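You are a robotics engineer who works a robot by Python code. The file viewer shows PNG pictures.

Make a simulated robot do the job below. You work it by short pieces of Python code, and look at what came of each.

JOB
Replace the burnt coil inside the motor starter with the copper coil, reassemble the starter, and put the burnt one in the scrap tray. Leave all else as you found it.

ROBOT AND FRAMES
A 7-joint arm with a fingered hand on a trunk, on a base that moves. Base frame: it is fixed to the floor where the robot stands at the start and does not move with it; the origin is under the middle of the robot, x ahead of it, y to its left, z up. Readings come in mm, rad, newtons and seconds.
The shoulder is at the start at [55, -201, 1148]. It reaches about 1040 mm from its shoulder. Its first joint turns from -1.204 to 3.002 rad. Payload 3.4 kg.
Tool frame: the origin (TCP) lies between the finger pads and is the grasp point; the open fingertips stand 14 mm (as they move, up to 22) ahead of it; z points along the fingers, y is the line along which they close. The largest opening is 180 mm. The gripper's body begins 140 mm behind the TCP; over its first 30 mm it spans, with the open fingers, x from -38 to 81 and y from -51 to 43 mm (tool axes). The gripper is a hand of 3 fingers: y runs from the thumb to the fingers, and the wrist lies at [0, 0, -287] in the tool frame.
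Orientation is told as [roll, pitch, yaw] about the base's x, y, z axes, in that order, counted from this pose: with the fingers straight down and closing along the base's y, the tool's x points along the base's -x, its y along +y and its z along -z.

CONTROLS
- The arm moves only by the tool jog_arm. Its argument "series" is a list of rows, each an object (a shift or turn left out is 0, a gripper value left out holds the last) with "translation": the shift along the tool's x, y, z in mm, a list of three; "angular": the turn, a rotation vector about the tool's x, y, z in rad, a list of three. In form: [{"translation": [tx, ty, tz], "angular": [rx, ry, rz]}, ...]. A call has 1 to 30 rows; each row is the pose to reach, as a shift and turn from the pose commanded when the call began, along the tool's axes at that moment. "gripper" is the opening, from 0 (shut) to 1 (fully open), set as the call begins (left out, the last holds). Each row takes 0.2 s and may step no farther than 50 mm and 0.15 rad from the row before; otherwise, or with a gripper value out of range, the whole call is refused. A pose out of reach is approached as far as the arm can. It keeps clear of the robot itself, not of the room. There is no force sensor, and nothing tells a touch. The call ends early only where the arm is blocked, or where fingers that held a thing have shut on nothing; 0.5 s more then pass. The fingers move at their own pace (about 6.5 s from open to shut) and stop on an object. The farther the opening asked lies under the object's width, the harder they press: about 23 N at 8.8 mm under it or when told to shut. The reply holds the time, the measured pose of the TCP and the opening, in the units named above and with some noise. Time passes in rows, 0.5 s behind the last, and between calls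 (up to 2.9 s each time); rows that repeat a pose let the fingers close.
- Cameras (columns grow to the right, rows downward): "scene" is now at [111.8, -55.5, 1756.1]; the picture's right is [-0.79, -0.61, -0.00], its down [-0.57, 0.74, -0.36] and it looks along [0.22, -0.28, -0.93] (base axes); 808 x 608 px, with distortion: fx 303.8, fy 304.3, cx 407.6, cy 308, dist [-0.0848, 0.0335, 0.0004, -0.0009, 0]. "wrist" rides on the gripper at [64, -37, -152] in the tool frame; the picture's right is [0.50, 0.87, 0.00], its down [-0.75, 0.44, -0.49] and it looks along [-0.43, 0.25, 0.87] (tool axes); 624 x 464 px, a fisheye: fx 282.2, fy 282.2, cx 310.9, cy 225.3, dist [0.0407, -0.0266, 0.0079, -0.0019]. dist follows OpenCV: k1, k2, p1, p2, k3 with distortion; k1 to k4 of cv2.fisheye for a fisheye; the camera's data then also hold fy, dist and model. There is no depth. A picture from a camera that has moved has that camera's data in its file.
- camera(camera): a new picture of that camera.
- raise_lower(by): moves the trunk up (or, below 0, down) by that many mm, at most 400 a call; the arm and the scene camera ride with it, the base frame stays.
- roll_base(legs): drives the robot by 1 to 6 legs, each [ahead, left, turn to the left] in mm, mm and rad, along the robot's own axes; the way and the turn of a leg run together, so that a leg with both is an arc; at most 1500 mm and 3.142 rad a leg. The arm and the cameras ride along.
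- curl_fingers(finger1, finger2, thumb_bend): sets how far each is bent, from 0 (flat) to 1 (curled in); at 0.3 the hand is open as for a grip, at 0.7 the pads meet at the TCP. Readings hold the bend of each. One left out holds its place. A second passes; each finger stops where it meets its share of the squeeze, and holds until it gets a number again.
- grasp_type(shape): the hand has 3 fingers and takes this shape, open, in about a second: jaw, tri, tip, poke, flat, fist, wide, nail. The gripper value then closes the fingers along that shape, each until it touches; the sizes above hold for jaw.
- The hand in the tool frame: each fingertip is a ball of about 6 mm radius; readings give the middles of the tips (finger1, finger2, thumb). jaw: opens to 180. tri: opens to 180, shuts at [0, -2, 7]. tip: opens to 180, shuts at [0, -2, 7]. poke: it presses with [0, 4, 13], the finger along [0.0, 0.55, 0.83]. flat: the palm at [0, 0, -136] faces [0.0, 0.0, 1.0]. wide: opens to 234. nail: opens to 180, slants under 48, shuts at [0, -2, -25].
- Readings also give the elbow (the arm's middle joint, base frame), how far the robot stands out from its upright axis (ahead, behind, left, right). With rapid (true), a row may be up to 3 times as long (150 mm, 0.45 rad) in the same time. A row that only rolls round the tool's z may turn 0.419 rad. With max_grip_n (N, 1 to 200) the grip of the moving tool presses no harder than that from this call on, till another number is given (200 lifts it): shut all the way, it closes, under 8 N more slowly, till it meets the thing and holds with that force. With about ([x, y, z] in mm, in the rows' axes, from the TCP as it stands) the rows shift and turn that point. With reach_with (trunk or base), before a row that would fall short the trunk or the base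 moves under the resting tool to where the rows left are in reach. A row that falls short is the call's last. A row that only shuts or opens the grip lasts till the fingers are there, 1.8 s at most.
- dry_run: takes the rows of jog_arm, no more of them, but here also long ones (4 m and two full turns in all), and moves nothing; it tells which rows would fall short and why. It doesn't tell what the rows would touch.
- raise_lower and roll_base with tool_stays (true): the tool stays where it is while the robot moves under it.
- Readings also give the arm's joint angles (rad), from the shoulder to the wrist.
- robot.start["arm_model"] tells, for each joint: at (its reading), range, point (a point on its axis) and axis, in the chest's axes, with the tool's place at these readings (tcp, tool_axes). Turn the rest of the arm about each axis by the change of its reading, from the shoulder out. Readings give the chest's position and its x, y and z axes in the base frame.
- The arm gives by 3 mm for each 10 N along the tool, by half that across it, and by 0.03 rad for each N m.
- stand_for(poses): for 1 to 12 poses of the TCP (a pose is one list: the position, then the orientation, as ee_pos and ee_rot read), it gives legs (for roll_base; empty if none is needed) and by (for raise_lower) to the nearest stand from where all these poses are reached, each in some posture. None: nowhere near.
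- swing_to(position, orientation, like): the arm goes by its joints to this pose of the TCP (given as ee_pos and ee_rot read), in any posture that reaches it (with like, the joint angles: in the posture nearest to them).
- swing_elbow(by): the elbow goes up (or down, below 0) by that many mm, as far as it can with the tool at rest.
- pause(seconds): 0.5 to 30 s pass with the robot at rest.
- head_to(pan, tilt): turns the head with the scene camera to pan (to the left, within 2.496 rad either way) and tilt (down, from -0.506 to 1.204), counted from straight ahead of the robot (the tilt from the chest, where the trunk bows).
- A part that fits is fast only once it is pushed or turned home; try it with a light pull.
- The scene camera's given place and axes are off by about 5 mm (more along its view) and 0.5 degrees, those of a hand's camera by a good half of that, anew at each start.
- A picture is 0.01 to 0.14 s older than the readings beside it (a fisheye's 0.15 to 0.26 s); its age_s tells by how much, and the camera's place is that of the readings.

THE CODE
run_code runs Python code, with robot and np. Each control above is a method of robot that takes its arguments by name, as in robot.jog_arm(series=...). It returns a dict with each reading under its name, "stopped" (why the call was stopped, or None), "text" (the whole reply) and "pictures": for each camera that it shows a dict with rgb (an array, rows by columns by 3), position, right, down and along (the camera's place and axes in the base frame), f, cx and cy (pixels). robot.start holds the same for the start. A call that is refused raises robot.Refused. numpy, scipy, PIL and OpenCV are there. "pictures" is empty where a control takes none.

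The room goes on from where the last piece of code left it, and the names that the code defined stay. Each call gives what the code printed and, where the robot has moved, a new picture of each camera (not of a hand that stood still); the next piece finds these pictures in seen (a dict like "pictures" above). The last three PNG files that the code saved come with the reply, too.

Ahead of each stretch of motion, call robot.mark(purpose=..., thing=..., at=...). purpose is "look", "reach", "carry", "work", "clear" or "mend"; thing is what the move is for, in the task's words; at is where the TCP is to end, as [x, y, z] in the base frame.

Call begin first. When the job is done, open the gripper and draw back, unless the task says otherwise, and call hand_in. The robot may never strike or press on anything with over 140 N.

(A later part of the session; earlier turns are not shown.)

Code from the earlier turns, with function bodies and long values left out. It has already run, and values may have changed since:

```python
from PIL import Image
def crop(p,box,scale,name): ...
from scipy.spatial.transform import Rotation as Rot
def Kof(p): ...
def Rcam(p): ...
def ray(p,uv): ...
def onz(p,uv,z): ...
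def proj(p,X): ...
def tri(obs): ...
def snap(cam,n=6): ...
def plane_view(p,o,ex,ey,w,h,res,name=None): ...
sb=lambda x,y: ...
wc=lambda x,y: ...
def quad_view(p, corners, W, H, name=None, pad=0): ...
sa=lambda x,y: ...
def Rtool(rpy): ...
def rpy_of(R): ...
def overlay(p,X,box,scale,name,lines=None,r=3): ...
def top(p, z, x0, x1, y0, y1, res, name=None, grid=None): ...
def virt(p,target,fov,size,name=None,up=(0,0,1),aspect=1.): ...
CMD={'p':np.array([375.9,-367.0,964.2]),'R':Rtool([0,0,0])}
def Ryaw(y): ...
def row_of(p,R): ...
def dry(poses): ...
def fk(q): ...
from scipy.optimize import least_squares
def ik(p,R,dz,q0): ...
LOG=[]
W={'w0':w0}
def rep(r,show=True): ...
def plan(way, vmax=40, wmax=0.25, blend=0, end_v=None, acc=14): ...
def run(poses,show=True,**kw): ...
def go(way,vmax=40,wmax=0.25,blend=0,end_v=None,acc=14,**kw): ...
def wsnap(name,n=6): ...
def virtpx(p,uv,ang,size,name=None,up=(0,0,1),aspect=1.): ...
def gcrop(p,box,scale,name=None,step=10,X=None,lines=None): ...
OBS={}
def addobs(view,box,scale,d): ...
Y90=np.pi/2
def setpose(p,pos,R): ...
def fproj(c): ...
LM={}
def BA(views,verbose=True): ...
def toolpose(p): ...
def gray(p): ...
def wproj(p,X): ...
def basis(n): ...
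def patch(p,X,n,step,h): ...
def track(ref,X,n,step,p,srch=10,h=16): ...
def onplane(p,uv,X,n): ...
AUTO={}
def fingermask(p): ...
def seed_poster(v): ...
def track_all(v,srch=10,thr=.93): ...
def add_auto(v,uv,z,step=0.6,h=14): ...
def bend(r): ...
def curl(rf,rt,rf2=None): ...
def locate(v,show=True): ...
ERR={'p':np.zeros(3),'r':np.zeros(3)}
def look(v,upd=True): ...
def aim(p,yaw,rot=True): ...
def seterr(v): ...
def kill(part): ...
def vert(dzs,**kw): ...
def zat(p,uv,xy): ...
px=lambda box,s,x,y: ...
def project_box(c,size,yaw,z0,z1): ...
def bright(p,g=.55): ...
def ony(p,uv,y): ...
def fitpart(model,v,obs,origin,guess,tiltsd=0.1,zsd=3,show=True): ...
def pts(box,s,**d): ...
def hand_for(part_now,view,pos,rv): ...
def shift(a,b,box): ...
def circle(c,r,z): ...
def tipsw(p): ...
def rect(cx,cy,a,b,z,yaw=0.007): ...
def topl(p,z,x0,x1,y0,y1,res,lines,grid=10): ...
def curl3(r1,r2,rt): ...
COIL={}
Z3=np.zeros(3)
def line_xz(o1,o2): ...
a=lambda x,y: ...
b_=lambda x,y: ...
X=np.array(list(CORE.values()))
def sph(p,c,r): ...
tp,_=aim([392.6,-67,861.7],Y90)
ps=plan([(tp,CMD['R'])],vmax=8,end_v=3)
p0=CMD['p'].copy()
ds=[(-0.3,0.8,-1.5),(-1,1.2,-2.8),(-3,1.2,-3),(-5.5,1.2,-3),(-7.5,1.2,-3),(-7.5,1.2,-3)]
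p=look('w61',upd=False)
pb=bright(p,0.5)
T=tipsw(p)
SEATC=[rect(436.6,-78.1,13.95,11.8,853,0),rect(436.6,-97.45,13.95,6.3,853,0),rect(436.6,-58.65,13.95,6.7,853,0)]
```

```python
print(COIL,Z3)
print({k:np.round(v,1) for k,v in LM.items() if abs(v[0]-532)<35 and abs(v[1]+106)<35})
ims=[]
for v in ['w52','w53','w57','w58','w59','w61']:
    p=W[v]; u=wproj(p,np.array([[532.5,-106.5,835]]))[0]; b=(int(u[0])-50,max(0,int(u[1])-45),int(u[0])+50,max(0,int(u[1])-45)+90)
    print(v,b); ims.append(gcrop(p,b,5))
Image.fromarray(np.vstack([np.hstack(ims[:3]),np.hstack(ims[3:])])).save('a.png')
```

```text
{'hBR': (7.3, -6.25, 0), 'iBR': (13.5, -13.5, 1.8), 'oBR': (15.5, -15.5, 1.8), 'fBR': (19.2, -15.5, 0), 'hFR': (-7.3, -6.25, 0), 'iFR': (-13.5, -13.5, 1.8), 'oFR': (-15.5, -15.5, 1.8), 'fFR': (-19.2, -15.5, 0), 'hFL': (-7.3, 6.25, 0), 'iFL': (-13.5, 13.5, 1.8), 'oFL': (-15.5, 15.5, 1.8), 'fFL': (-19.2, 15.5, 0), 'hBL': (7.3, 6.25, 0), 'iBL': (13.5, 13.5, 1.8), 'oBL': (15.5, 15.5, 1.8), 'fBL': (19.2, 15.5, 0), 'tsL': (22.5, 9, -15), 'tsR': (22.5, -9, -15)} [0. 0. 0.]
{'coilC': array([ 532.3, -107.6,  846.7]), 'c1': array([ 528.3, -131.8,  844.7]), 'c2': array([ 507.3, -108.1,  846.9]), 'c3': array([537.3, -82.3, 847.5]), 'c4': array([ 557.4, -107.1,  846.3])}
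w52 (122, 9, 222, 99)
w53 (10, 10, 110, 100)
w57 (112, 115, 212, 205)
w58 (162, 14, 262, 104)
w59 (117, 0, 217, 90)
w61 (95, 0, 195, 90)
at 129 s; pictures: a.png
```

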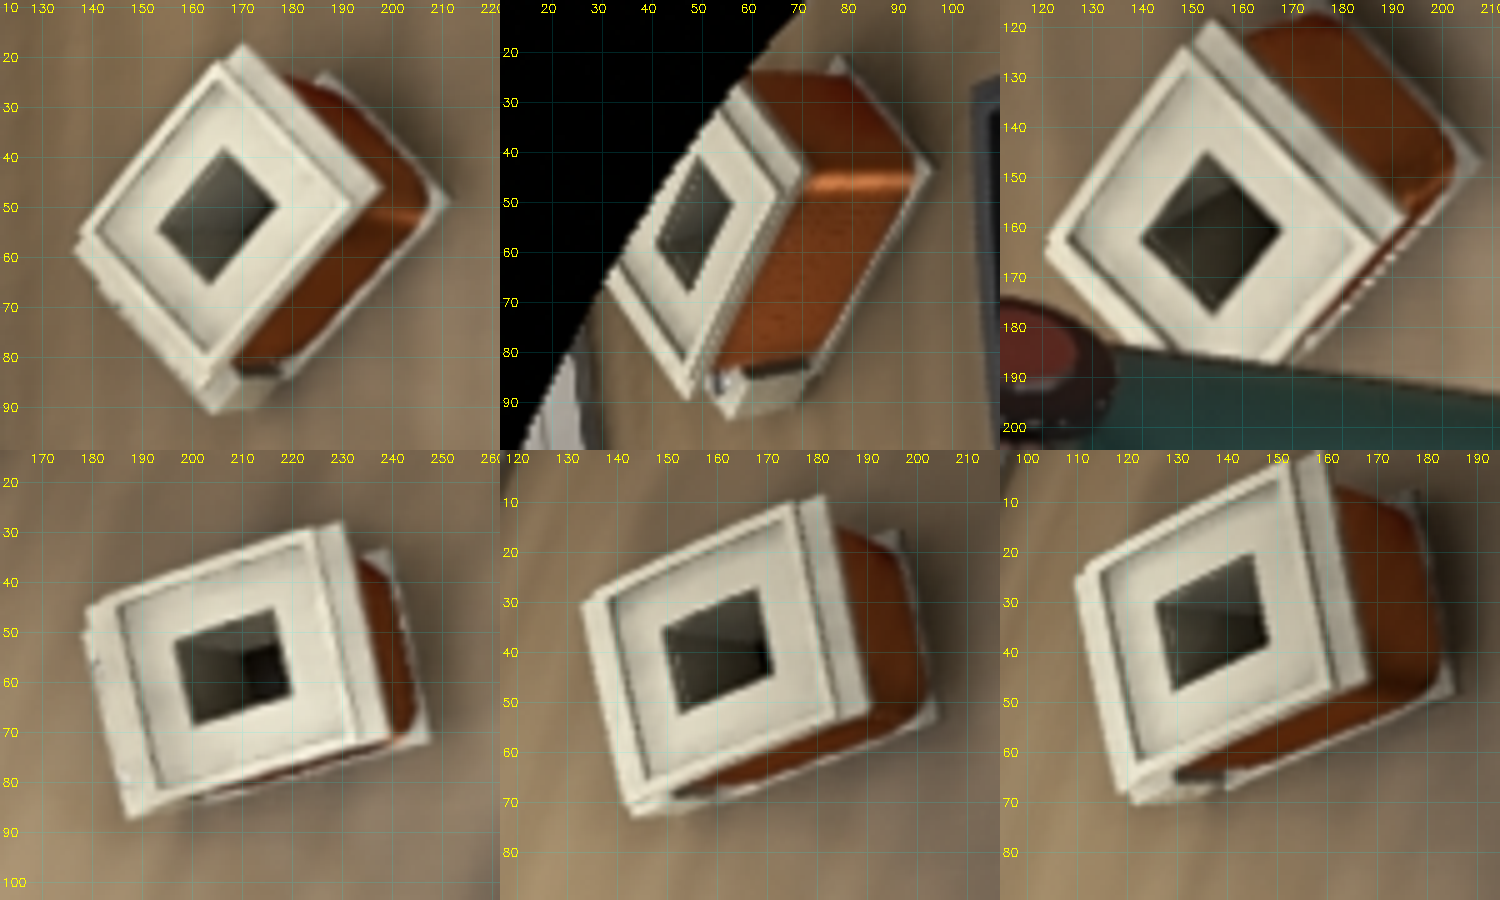

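```python
from scipy.ndimage import map_coordinates, gaussian_filter
def edge_obs(p,A,B,nrm,srch=3,n=8,pol=-1,ch=2,minc=4,lo=.15,hi=.85):
    # A,B world ends; nrm world direction; pol=-1: brightness falls along nrm
    g=p['rgb'][...,ch].astype(float) if ch is not None else p['rgb'].astype(float).mean(2)
    ts=np.linspace(lo,hi,n); P=A+np.outer(ts,B-A); u=wproj(p,P); d=wproj(p,P+(B-A)*.01)-u; d/=np.linalg.norm(d,axis=1,keepdims=True)
    m=np.c_[-d[:,1],d[:,0]]; s=np.sign(((wproj(p,P+np.array(nrm)*.1)-u)*m).sum(1)); m*=s[:,None]
    out=[]; ss=np.arange(-srch,srch+.01,.1)
    for t,ui,mi,di in zip(ts,u,m,d):
        if not(4<ui[0]<619 and 4<ui[1]<459): continue
        pr=0
        for o in(-1,0,1):
            q=ui+o*di+np.outer(ss,mi); pr=pr+(map_coordinates(g,[q[:,1]+mi[1]*.6,q[:,0]+mi[0]*.6],order=3,prefilter=False)-map_coordinates(g,[q[:,1]-mi[1]*.6,q[:,0]-mi[0]*.6],order=3,prefilter=False))/3.6
        pr=pr*pol; k=pr.argmax()
        if 0<k<len(ss)-1 and pr[k]>minc: out.append((t,ui+ss[k]*mi,mi))
    return out
DIM=dict(a=19.2,b=15.5,ha=7.3,hb=6.25,ra=15.5,rh=1.8,H=25.5)
def coil_edges(D):
    a,b,ha,hb,ra,rh,H=[D[k] for k in('a','b','ha','hb','ra','rh','H')]
    return {'hF':((-ha,-hb,0),(-ha,hb,0),(1,0,0)),'hB':((ha,-hb,0),(ha,hb,0),(-1,0,0)),'hR':((-ha,-hb,0),(ha,-hb,0),(0,1,0)),'hL':((-ha,hb,0),(ha,hb,0),(0,-1,0)),
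     'fF':((-a,-b,0),(-a,b,0),(-1,0,0)),'fB':((a,-b,0),(a,b,0),(1,0,0)),'fR':((-ra,-b,rh),(ra,-b,rh),(0,-1,0)),'fL':((-ra,b,rh),(ra,b,rh),(0,1,0))}
def xf(x,P): return np.array(P,float)@Rot.from_rotvec(x[3:6]).as_matrix().T+x[:3]
def coil_lines(x,D=DIM,bottom=True):
    a,b,ha,hb,ra,rh,H=[D[k] for k in('a','b','ha','hb','ra','rh','H')]
    R=lambda a,b,z:xf(x,[(a,b,z),(-a,b,z),(-a,-b,z),(a,-b,z),(a,b,z)])
    return [R(a,b,0),R(ha,hb,0),R(ra,b,rh)]+([R(a,b,-H)] if bottom else [])
xn=np.array([532.5,-107.3,845.5,0,0,np.radians(41)])
vs=['w52','w57','w58','w59','w60','w61','w54','w55']
for it in range(3):
    O=[]
    for v in vs:
        for k,(A,B,n) in coil_edges(DIM).items():
            if k[0]!='h': continue
            for t,u,m in edge_obs(W[v],xf(xn,A),xf(xn,B),xf(xn,n)-xn[:3],srch=3): O.append((v,k,t,u,m))
    def f(z):
        x=np.r_[z[:3],0,0,z[3]]; D=dict(DIM,ha=z[4],hb=z[5]); E=coil_edges(D)
        return np.array([(wproj(W[v],xf(x,[np.array(E[k][0])*(1-t)+np.array(E[k][1])*t]))[0]-u)@m for v,k,t,u,m in O])
    s=least_squares(f,np.r_[xn[:3],xn[5],DIM['ha'],DIM['hb']],loss='soft_l1',f_scale=.3)
    xn=np.r_[s.x[:3],0,0,s.x[3]]; DIM.update(ha=s.x[4],hb=s.x[5]); print(s.x,np.degrees(s.x[3]),len(O),s.fun.std())
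ims=[]
for v in ['w52','w53','w57','w58','w59','w61']:
    p=W[v]; u=wproj(p,np.array([[532.5,-106.5,835]]))[0]; b=(int(u[0])-50,max(0,int(u[1])-45),int(u[0])+50,max(0,int(u[1])-45)+90)
    ims.append(gcrop(p,b,5,lines=coil_lines(xn)))
Image.fromarray(np.vstack([np.hstack(ims[:3]),np.hstack(ims[3:])])).save('a.png')
```

```text
[ 532.599 -107.846  846.565    0.7      7.457    6.399] 40.11569798738936 248 0.6431438750409988
[ 532.649 -107.859  846.477    0.7      7.468    6.424] 40.09283525465179 256 0.7058367934942665
[ 532.656 -107.86   846.459    0.7      7.466    6.425] 40.124605421815026 256 0.7084082530427016
at 129 s; pictures: a.png
```

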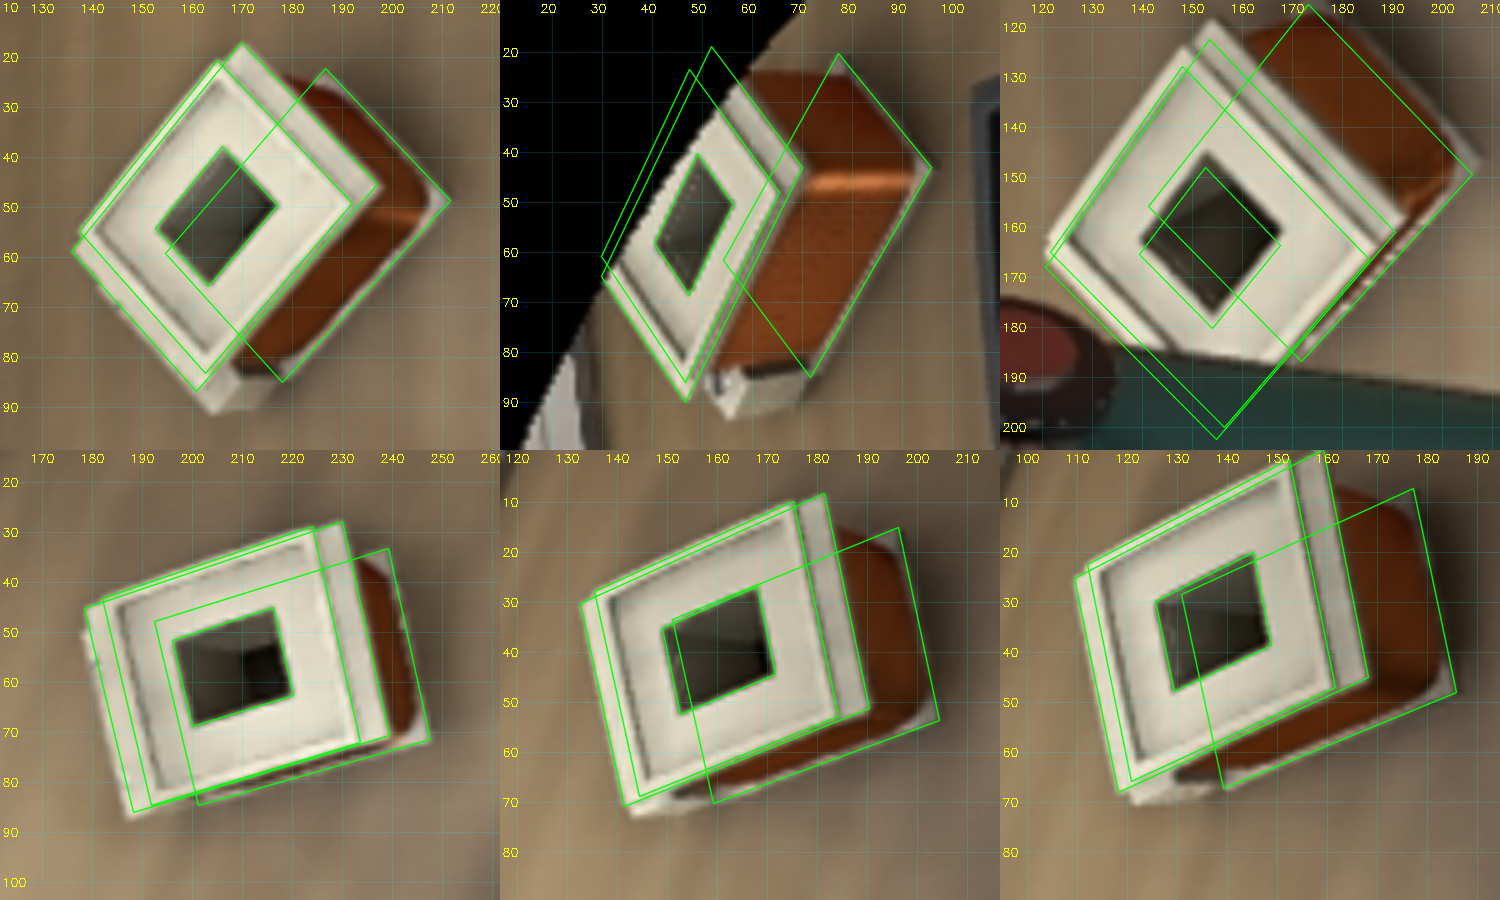

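```python
locate('w57')
vs=['w52','w57','w58','w59','w60','w61','w54','w55','w53']
for it in range(2):
    O=[]
    for v in vs:
        for k,(A,B,n) in coil_edges(DIM).items():
            if k=='fB' and v not in('w53','w61','w60'): continue
            if k=='fL' or (k=='fR' and v=='w53'): continue
            if k=='fF' and v=='w53': continue
            for t,u,m in edge_obs(W[v],xf(xn,A),xf(xn,B),xf(xn,n)-xn[:3],srch=2): O.append((v,k,t,u,m))
    def f(z):
        x=np.r_[z[:3],0,0,z[3]]; D=dict(DIM,ha=z[4],hb=z[5],a=z[6],b=z[7]); E=coil_edges(D)
        return np.array([(wproj(W[v],xf(x,[np.array(E[k][0])*(1-t)+np.array(E[k][1])*t]))[0]-u)@m for v,k,t,u,m in O])
    s=least_squares(f,np.r_[xn[:3],xn[5],DIM['ha'],DIM['hb'],DIM['a'],DIM['b']],loss='soft_l1',f_scale=.3)
    xn=np.r_[s.x[:3],0,0,s.x[3]]; DIM.update(ha=s.x[4],hb=s.x[5],a=s.x[6],b=s.x[7]); print(s.x,np.degrees(s.x[3]),len(O),s.fun.std())
def loc(X): return Rot.from_rotvec(xn[3:]).as_matrix().T@(X-xn[:3])
for nm,o in dict(top=[('w52',(164.3,91)),('w53',(55.5,93.5)),('w61',(121,70.5))],bot=[('w52',(174.5,89)),('w53',(70,90))]).items():
    X_,e=tri([(W[v],np.array([u])) for v,u in o]); print(nm,loc(X_),e)
gcrop(bright(W['w53'],.7),(25,15,105,100),13,'a.png');
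gcrop(bright(W['w53'],.45),(315,140,420,250),10,'b.png');
```

```text
w57 vision tcp [440.798 -75.955 835.843] [-0.003  0.004  1.057] -cmd [ 0.96  -0.065  2.073] [-0.006 -0.004  0.003] -read [-0.816  0.266 -1.496] n 12 px [0.1 0.1 0.1 0.4 0.2 0.1 0.8 0.1 0.3 0.1 0.1 0.2]
[ 532.519 -107.84   846.689    0.701    7.448    6.406   19.21    15.597] 40.17361005424605 440 0.14448522929508525
[ 532.526 -107.838  846.684    0.701    7.447    6.407   19.213   15.598] 40.163213583158424 440 0.14533114217685478
top [ 25.092  15.092 -11.75 ] [0.32, 0.19, 0.43]
bot [ 24.391  15.046 -27.066] [0.22, 0.22]
at 129 s; pictures: a.png, b.png
```

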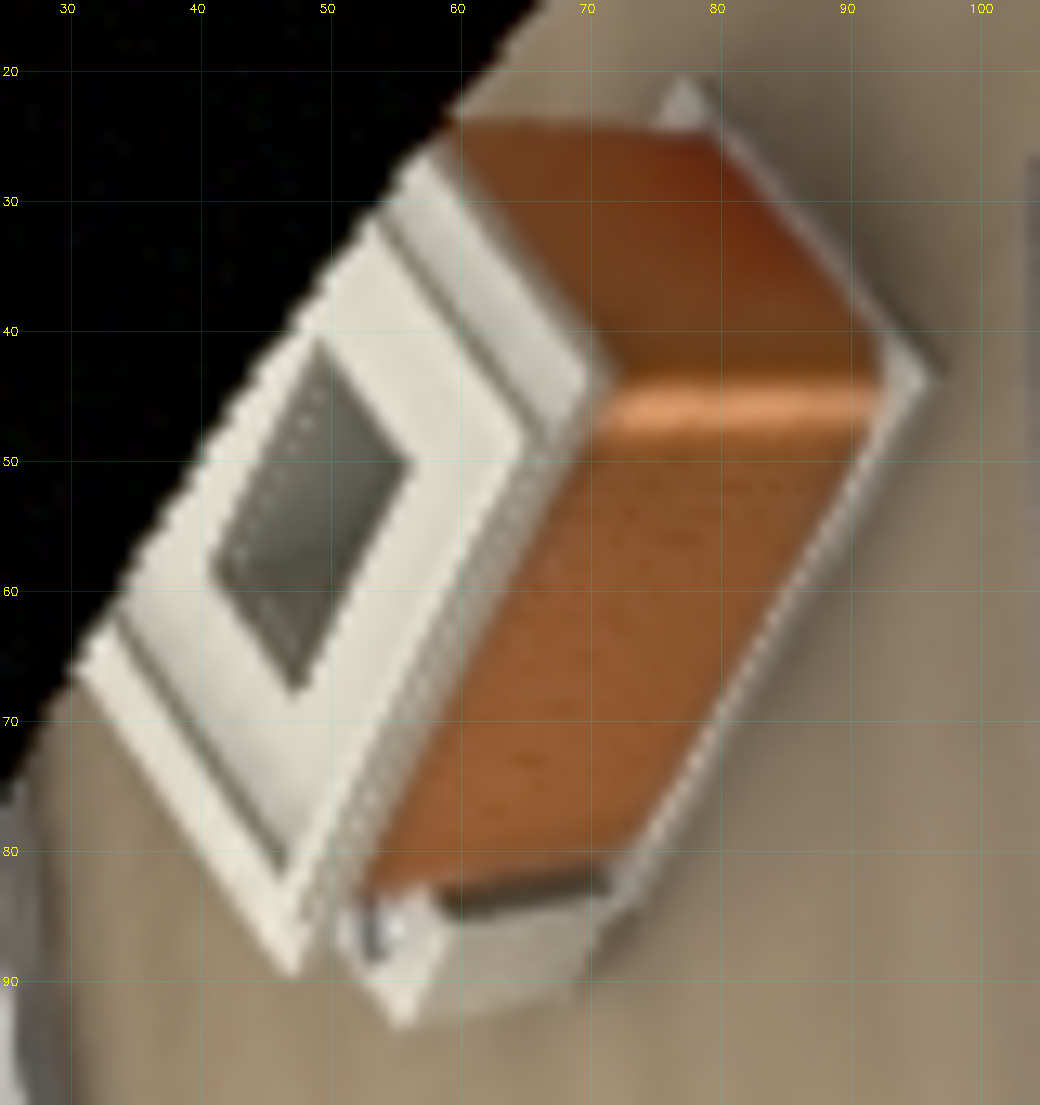

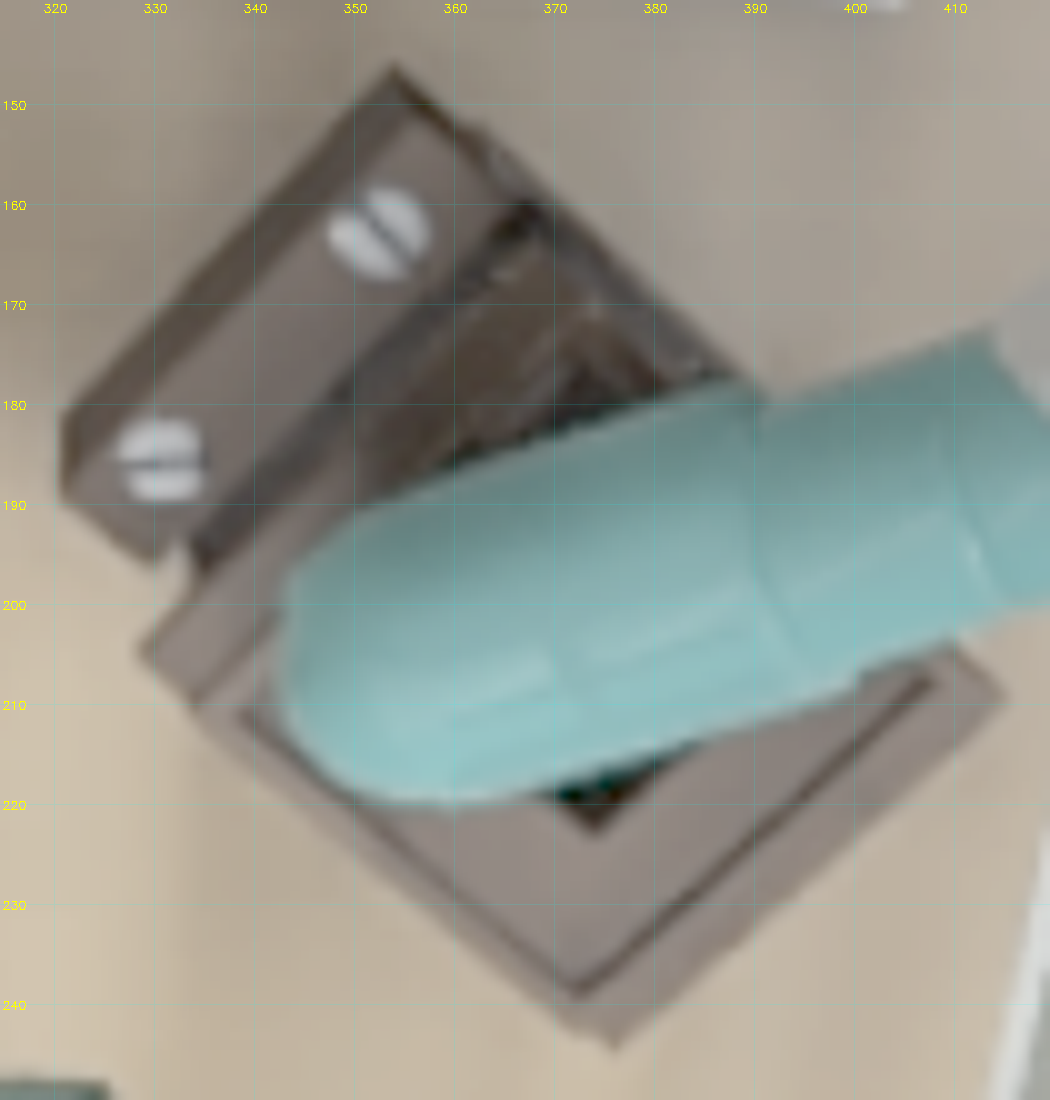

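```python
for i,(p_,R_,r_) in enumerate(LOG[:32]):
    t=np.array(r_['fingertips']); print(i,r_['time'],np.round(p_,1),r_['bend'],np.round(np.hypot(t[:,0],t[:,1]),1),t[:,2],r_['opening'])
yc=xn[5]; ex=np.array([np.cos(yc),np.sin(yc),0])
G=xn[:3]-18.3*ex+[0,0,3.3]; print(G)
dry([(G+[0,0,45],Y90+yc),(G,Y90+yc)]);
for j in robot.start['arm_model']['joints'] if 'joints' in robot.start['arm_model'] else []: print(j['range'])
```

```text
0 2.0 [ 373.9 -367.8 1084.6] [0.3, 0.3, 0.3] [96.  95.3 96.5] [6.7 7.8 6.8] 179.9
1 5.0 [ 440. -170. 1010.] [0.42, 0.42, 0.42] [68.6 68.9 69.1] [7.6 7.8 8. ] 126.9
2 7.4 [414. -83. 975.] [0.52, 0.52, 0.52] [47.7 47.9 48.4] [7.4 7.7 6.8] 82.7
3 8.3 [414. -83. 975.] [0.6, 0.6, 0.5] [29.4 29.7 50.6] [7.1 6.8 6.8] 55.8
4 10.1 [417.4 -79.2 922. ] [0.6, 0.6, 0.5] [29.4 29.  50.6] [7.1 7.6 6.8] 55.5
5 10.6 [419.4 -81.3 922.3] [0.6, 0.6, 0.5] [29.4 29.  50.6] [7.1 7.6 6.8] 55.5
6 12.0 [419.4 -81.3 922.3] [0.69, 0.69, 0.55] [ 7.6  6.9 40.6] [7.9 8.3 8. ] 30.7
7 14.5 [419.4 -81.3 947.3] [0.7, 0.7, 0.55] [ 7.5  6.9 40.6] [7.8 8.3 8. ] 30.7
8 17.3 [495.9 116.3 840.4] [0.7, 0.7, 0.55] [ 7.5  6.9 40.6] [7.8 8.3 8. ] 30.4
9 17.8 [495.9 116.3 838.9] [0.7, 0.7, 0.55] [ 7.5  6.9 40.6] [7.8 8.3 8. ] 30.4
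10 18.7 [495.9 116.3 838.9] [0.58, 0.58, 0.38] [31.9 33.2 79.4] [6.9 7.7 7.9] 84.1
11 21.3 [407.9 -81.4 922.4] [0.58, 0.58, 0.38] [32.2 33.2 79.4] [7.1 7.  7.9] 84.5
12 22.5 [409.1 -80.2 893.7] [0.58, 0.58, 0.38] [32.2 33.2 79.4] [7.1 7.  7.9] 84.5
13 24.1 [409.1 -80.2 893.7] [0.66, 0.66, 0.45] [16.3 16.3 64.3] [8.7 8.3 7.5] 59.5
14 26.1 [409.1 -80.2 913.7] [0.66, 0.66, 0.45] [16.3 16.3 64.3] [8.7 8.3 7.5] 59.3
15 28.4 [390.1  -2.9 983. ] [0.66, 0.66, 0.45] [16.3 16.3 64.3] [8.7 8.3 7.5] 59.3
16 31.2 [349.5 112.8 857.7] [0.66, 0.66, 0.45] [16.3 16.3 64.3] [8.7 8.3 7.5] 59.3
17 32.3 [349.5 112.8 857.7] [0.58, 0.58, 0.39] [32.8 33.5 77.4] [8.1 7.  6.9] 82.9
18 34.8 [430.8 -80.7 932. ] [0.58, 0.58, 0.39] [32.8 33.5 77.4] [8.1 7.  6.9] 82.8
19 36.1 [430.8 -80.7 932. ] [0.64, 0.64, 0.65] [19.8 19.6 20.5] [7.3 6.8 7.7] 19.2
20 37.3 [436.7 -80.6 905.3] [0.64, 0.64, 0.65] [19.8 19.6 20.5] [7.3 6.8 7.7] 18.9
21 38.8 [436.7 -80.6 905.3] [0.68, 0.68, 0.69] [10.9 11.9  5.9] [6.2 5.9 6.7] 10.2
22 40.8 [437.7 -80.6 940.3] [0.68, 0.68, 0.69] [12.1 12.   5.3] [7.2 6.7 4.9] 9.5
23 43.9 [519.1  22.  871.8] [0.68, 0.68, 0.71] [12.8 12.3  5.1] [6.8 7.3 7.3] 7.2
24 44.7 [518.4  22.  867.9] [0.68, 0.68, 0.71] [12.8 11.5  4.5] [6.8 6.1 6.7] 7.7
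25 45.3 [518.4  22.  865.4] [0.68, 0.68, 0.71] [12.8 11.5  4.5] [6.8 6.1 6.7] 7.7
26 46.0 [518.4  22.  860.9] [0.68, 0.68, 0.71] [11.9 11.7  4.5] [6.5 6.  6.7] 8.6
27 46.4 [518.4  22.  864.2] [0.68, 0.68, 0.71] [11.6 11.7  4.5] [7.  6.  6.7] 8.6
28 48.5 [518.4  22.  864.2] [0.61, 0.61, 0.61] [26.4 26.2 25.1] [7.  6.7 7.7] 40.1
29 50.8 [422.2 -80.8 903. ] [0.57, 0.57, 0.57] [36.7 35.8 36. ] [7.3 7.7 7.4] 59.3
30 51.7 [422.2 -80.8 903. ] [0.62, 0.62, 0.51] [25.  23.6 49.4] [7.2 7.2 6.5] 50.0
31 53.5 [418.8 -81.1 869.5] [0.62, 0.62, 0.51] [23.8 23.6 49.4] [6.4 7.2 6.5] 50.1
[ 518.541 -119.641  849.984]
every row is in reach
fingertips at the last pose, as now bent (base frame): [[538.0, -229.0, 851.0], [415.0, -82.0, 850.0], [566.0, -80.0, 842.0]]
at 129 s; pictures: scene, wrist
```

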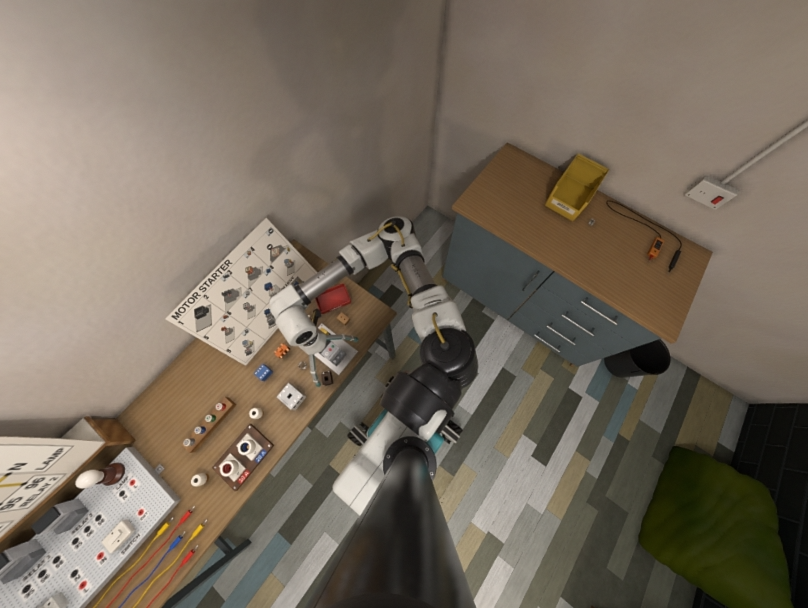

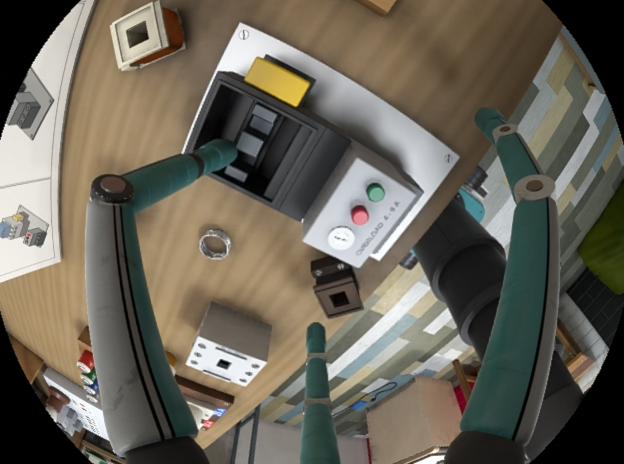

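```python
robot.mark(purpose='clear',thing='iron core of the starter',at=[412,-74,902])
p0=CMD['p'].copy(); ERR['p']=np.array([-0.5,0.9,0.6])
ps=[(p0+d,CMD['R']) for d in [(2.5,0,0),(5,0,1.5),(5.5,0,7),(6,0,17),(12,-2,30),(22,-6,40),(27,-7.5,43.5),(27,-7.5,43.5)]]
r=run(ps)
p=look('w62')
pb=bright(p,0.5)
gcrop(pb,(230,100,370,230),8,'a.png',lines=SEATC);
```

```text
t 131.4 stopped: None | cmd [412.572 -74.972 901.383] [ 0.002 -0.     1.569] | ee [411.8, -74.2, 902.9] [0.004, -0.002, 1.569]
   open 136.5 bend [0.2, 0.2, 0.45] tips [[95.8, 56.7, 0.5], [-96.5, 54.7, 0.6], [0.0, -61.0, 8.5]] q [1.335, 0.686, -1.468, 1.96, -1.78, 1.59, 1.26] trunk [-377.0, 166.0]
w62 vision tcp [410.716 -73.764 901.039] [ 0.002 -0.002  1.573] -cmd [-1.855  1.208 -0.344] [ 0.002 -0.     0.004] -read [-1.197  0.64  -1.047] n 16 px [0.1 0.1 0.1 0.  0.1 0.  0.  0.1 0.1 0.2 0.2 0.1 0.1 0.2 0.  0.1]
at 131 s; pictures: scene, wrist, a.png
```

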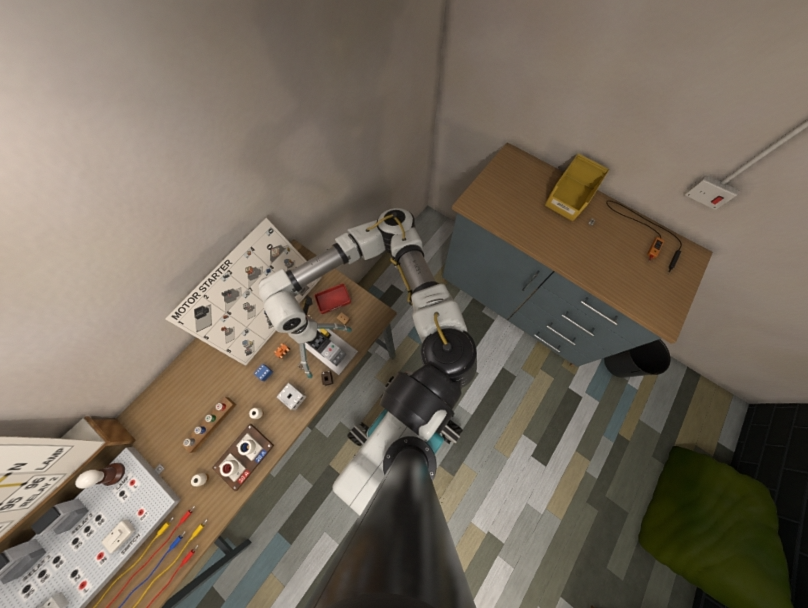

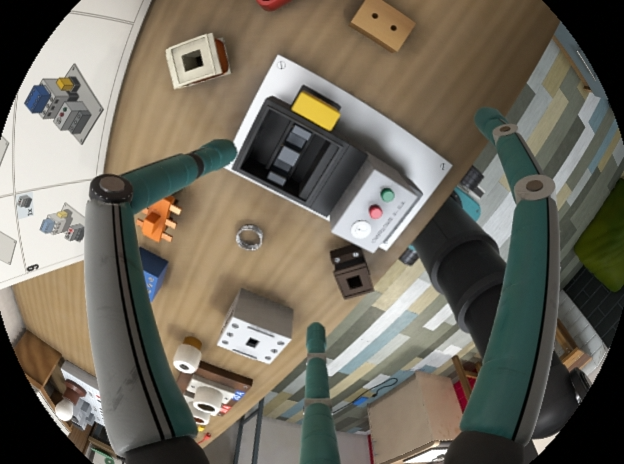

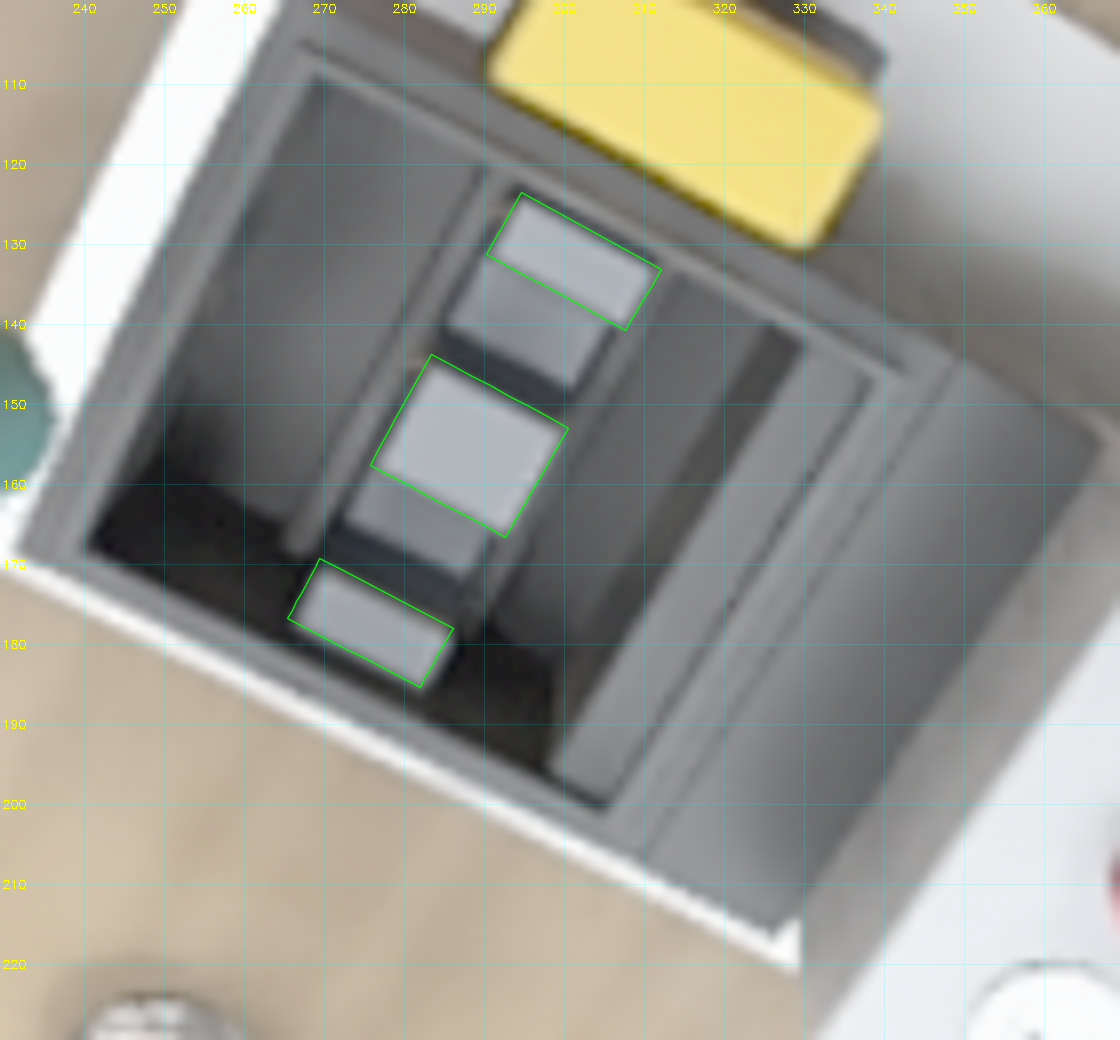

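```python
G=xn[:3]-17.0*ex; G[2]=851.2
robot.mark(purpose='reach',thing='copper coil',at=[float(v) for v in G])
ERR['p']=np.array([-0.6,0.9,0.4]); ERR['r']=np.array([0.001,-0.002,0.003])
ps=plan([aim([G[0]-25,G[1]+10,900],Y90+yc*0.85),aim(G+[0,0,28],Y90+yc)],vmax=25,wmax=0.13,blend=12)
print(len(ps))
r=run(ps,gripper=0.46)
r=curl(25,None)
p=look('w63')
gcrop(bright(p,0.8),(200,90,520,330),4,'a.png',lines=coil_lines(xn)+SEATC,X=tipsw(p)); print(tipsw(p))
```

```text
8
t 133.4 stopped: None | cmd [ 520.134 -119.702  878.8  ] [ 0.002 -0.001  2.269] | ee [520.1, -121.0, 880.4] [0.003, -0.004, 2.269]
   open 82.4 bend [0.52, 0.52, 0.52] tips [[40.4, 23.7, 7.0], [-41.0, 23.7, 7.3], [0.2, -48.2, 6.8]] q [1.356, 0.693, -1.492, 1.632, -1.759, 1.513, 0.239] trunk [-377.0, 166.0]
t 134.4 stopped: None | cmd [ 520.134 -119.702  878.8  ] [ 0.002 -0.001  2.269] | ee [520.0, -120.9, 880.4] [0.001, -0.004, 2.267]
   open 50.9 bend [0.61, 0.61, 0.52] tips [[24.2, 13.8, 7.5], [-22.7, 13.0, 7.6], [0.2, -48.2, 6.8]] q [1.356, 0.695, -1.491, 1.634, -1.761, 1.511, 0.241] trunk [-377.0, 166.0]
w63 vision tcp [ 519.41  -121.069  879.65 ] [ 0.001 -0.001  2.268] -cmd [-0.724 -1.366  0.85 ] [ 0.001 -0.    -0.001] -read [-0.15   0.189 -0.837] n 13 px [0.2 0.1 0.3 0.3 0.2 0.4 0.2 0.2 0.2 0.2 0.2 0.1 0.5]
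[[ 524.64  -150.173  872.985]
 [ 493.251 -111.411  872.943]
 [ 557.811  -89.191  873.637]]
at 134 s; pictures: scene, wrist, a.png
```

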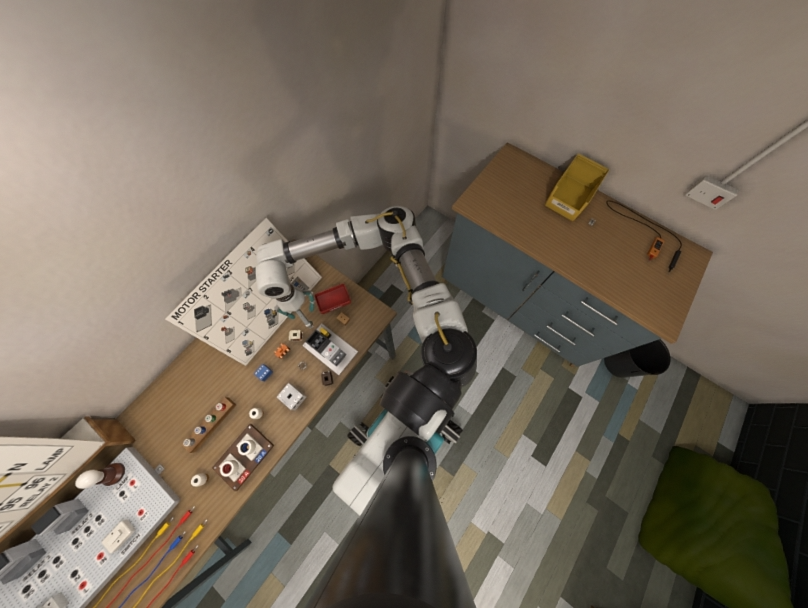

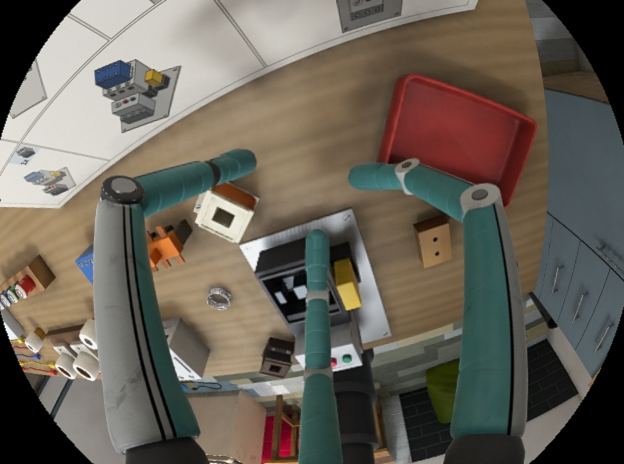

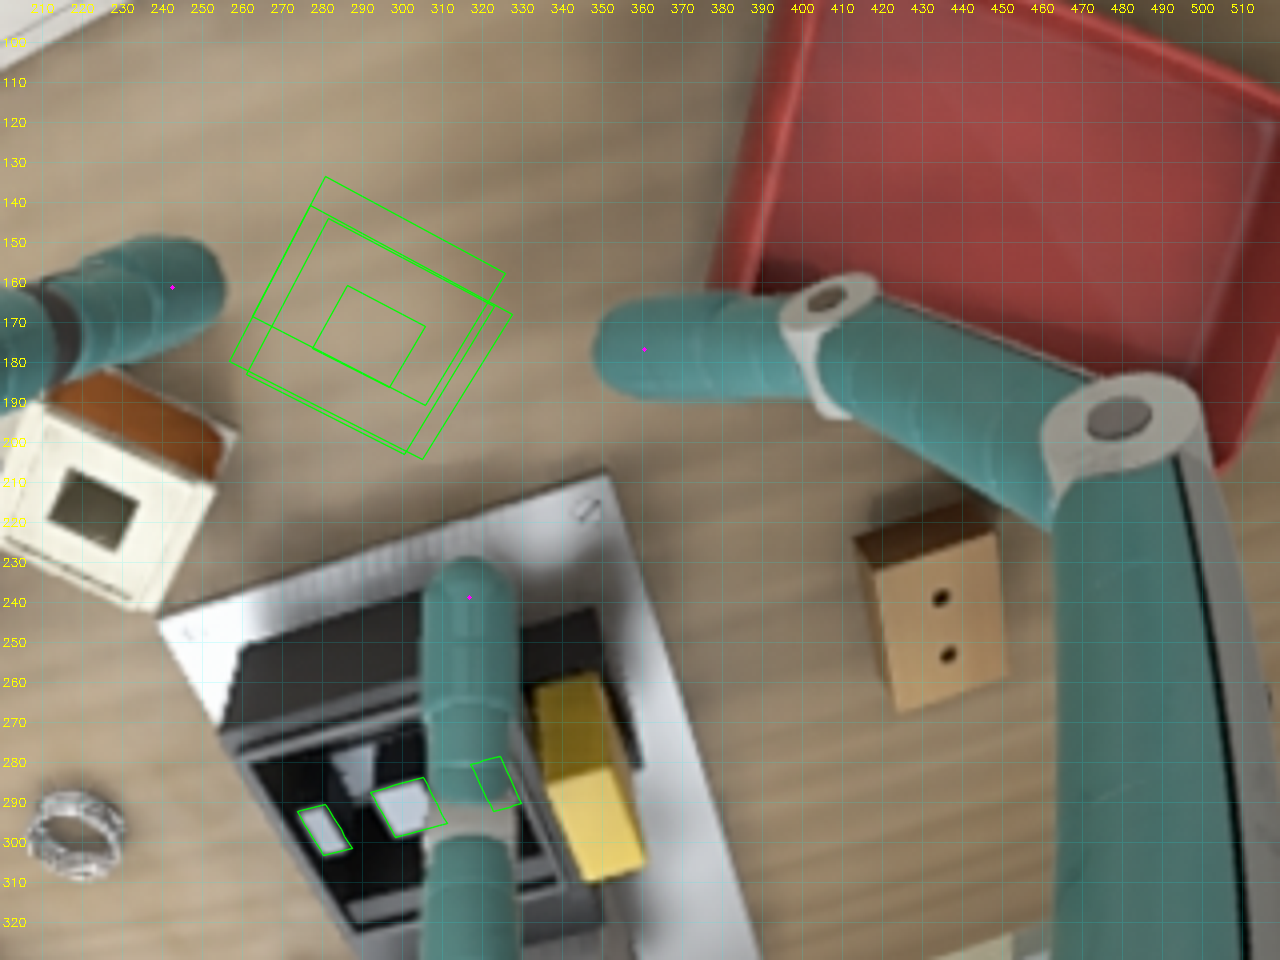

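```python
for k in ['coilC','c1','c2','c3','c4']:
    LM.pop(k,None); OBS.pop(k,None)
    if isinstance(AUTO,dict): AUTO.pop(k,None)
    elif k in AUTO: AUTO.remove(k)
p=W['w63']
c=onz(p,np.array([[223,217]]),846.68); print(c)
def fitcoil(v,x0,use,free=(0,1,5),srch=(4,2,2),prior=None,show=True,rng={}):
    p=W[v]; x=np.array(x0,float); E=coil_edges(DIM); free=list(free)
    for sr in srch:
        O=[]
        for k in use:
            A,B,n=E[k]; lo,hi=rng.get(k,(.15,.85))
            for t,u,m in edge_obs(p,xf(x,A),xf(x,B),xf(x,n)-x[:3],srch=sr,lo=lo,hi=hi): O.append((k,np.array(A)*(1-t)+np.array(B)*t,u,m))
        P=np.array([o[1] for o in O]);U=np.array([o[2] for o in O]);M=np.array([o[3] for o in O])
        def f(z):
            y=x.copy(); y[free]=z; e=((wproj(p,xf(y,P))-U)*M).sum(1)/.3
            return e if prior is None else np.r_[e,((y-x0)/prior)[free]]
        s=least_squares(f,x[free],loss='soft_l1'); x[free]=s.x
    if show: print(v,'coil',np.round(x[:3],2),np.round(x[3:],4),'n',len(O),{k:round(float(np.mean([s.fun[i]*.3 for i,o in enumerate(O) if o[0]==k] or [np.nan])),2) for k in use})
    return x
xn2=fitcoil('w63',np.r_[np.ravel(c),0,0,xn[5]+.05],['hF','hB','hR','hL','fF','fL'])
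print(np.degrees(xn2[5]))
gcrop(p,(130,160,290,320),7,'a.png',lines=coil_lines(xn2))
a=top(W['w62'],825,280,620,-300,260,2,grid=50); b=top(W['w63'],825,280,620,-300,260,2,grid=50)
Image.fromarray(np.vstack([a,b])).save('b.png')
print(LOG[-2][2]['text'])
```

```text
[519.963 -46.655 846.68 ]
w63 coil [519.81 -46.29 846.68] [0.    0.    0.702] n 48 {'hF': -0.04, 'hB': -0.1, 'hR': 0.1, 'hL': -0.1, 'fF': 0.05, 'fL': -0.24}
40.219403188417594
time: 133.4
ee_pos: [520.1, -121.0, 880.4]
ee_rot: [0.003, -0.004, 2.269]
opening: 82.4
shape: jaw
bend: [0.52, 0.52, 0.52]
fingertips: [[40.4, 23.7, 7.0], [-41.0, 23.7, 7.3], [0.2, -48.2, 6.8]]
joint angles: [1.356, 0.693, -1.492, 1.632, -1.759, 1.513, 0.239]
elbow: [335.4, -422.3, 1193.0]
joints allow a turn about the tool's z of: [2.793, -3.142]
trunk travel left (down, up): [-377.0, 166.0]
robot x, y, heading: [-0.6, 0.7, -0.003]
stands out: [624.0, 255.0, 238.0, 502.0]
chest position: [12.3, -3.8, 1270.3]
chest axes: [[0.9996, 0.0001, -0.0265], [0.0, 1.0, 0.0039], [0.0265, -0.0039, 0.9996]]
head pan, tilt: [-0.915, 1.201]
at 134 s; pictures: a.png, b.png
```

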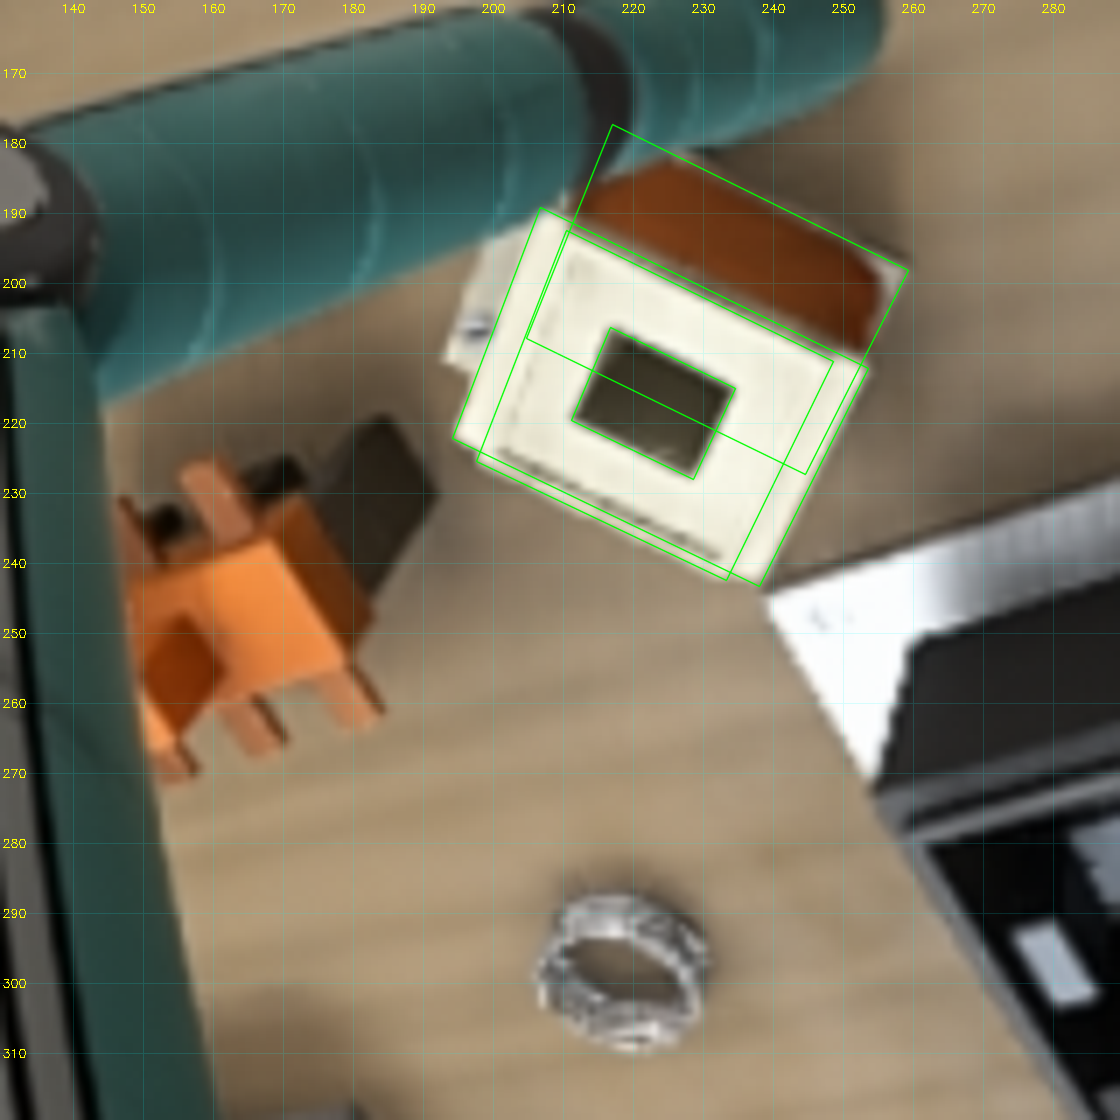

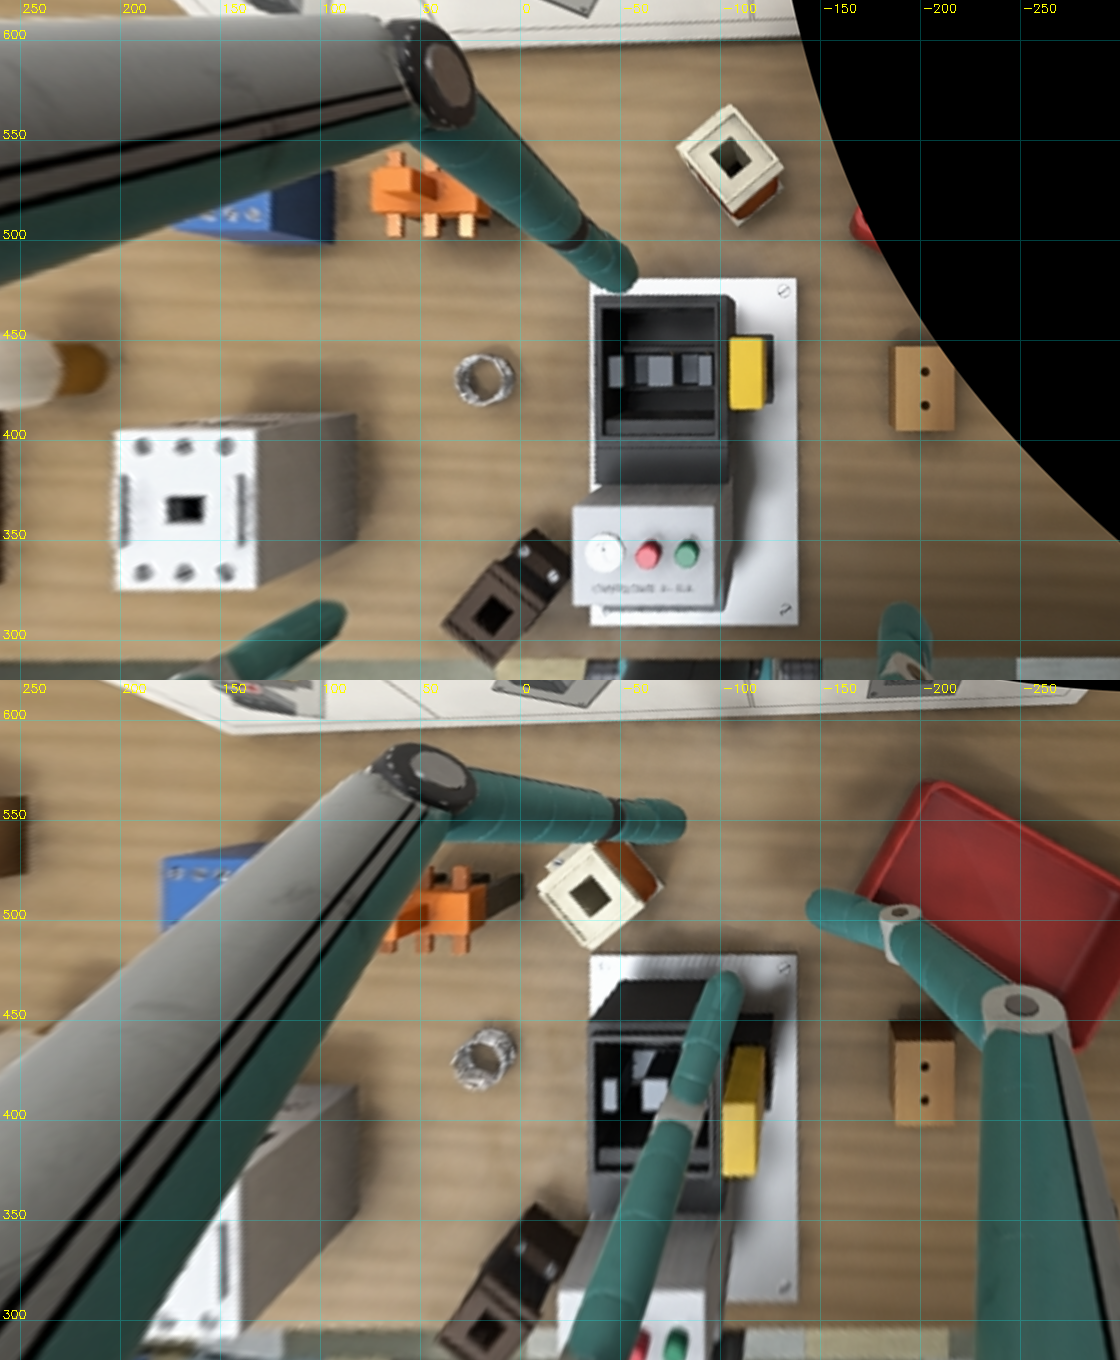

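```python
xn=xn2.copy(); yc=xn[5]; ex=np.array([np.cos(yc),np.sin(yc),0])
G=xn[:3]-17.0*ex; G[2]=851.2
robot.mark(purpose='reach',thing='copper coil',at=[float(v) for v in G])
ERR['p']=np.array([-0.6,-0.6,0.7])
r=go([aim(G+[0,0,24],Y90+yc)],vmax=25)
r=curl(20,None)
p=look('w64')
x_=fitcoil('w64',xn,['hF','hB','hR','hL','fF','fL'])
gcrop(bright(p,0.9),(200,100,420,290),5,'a.png',lines=coil_lines(xn)+SEATC,X=tipsw(p)); print(tipsw(p))
```

```text
t 135.8 stopped: None | cmd [507.428 -56.668 874.5  ] [0.001 0.001 2.274] | ee [508.0, -58.4, 875.6] [0.001, 0.008, 2.275]
   open 50.9 bend [0.61, 0.61, 0.52] tips [[23.0, 13.8, 7.7], [-22.7, 13.0, 7.6], [0.2, -48.2, 6.8]] q [1.351, 0.559, -1.501, 1.623, -1.789, 1.529, 0.358] trunk [-377.0, 166.0]
t 136.7 stopped: None | cmd [507.428 -56.668 874.5  ] [0.001 0.001 2.274] | ee [507.8, -58.3, 875.5] [0.003, 0.004, 2.277]
   open 47.3 bend [0.63, 0.63, 0.52] tips [[18.6, 11.2, 8.0], [-19.4, 10.0, 6.9], [0.2, -48.2, 6.8]] q [1.349, 0.56, -1.499, 1.623, -1.789, 1.529, 0.358] trunk [-377.0, 166.0]
w64 vision tcp [507.182 -57.086 874.404] [0.002 0.006 2.277] -cmd [-0.246 -0.418 -0.096] [-0.005 -0.003  0.003] -read [ 0.952  0.308 -0.969] n 9 px [0.3 0.2 0.2 0.2 0.8 0.2 0.4 0.2 0.1]
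w64 coil [520.05 -46.43 846.68] [0.    0.    0.703] n 48 {'hF': 0.02, 'hB': -0.16, 'hR': -0.0, 'hL': -0.06, 'fF': 0.19, 'fL': -0.06}
[[511.068 -80.231 867.393]
 [485.38  -48.284 868.249]
 [545.292 -24.866 868.36 ]]
at 137 s; pictures: scene, wrist, a.png
```

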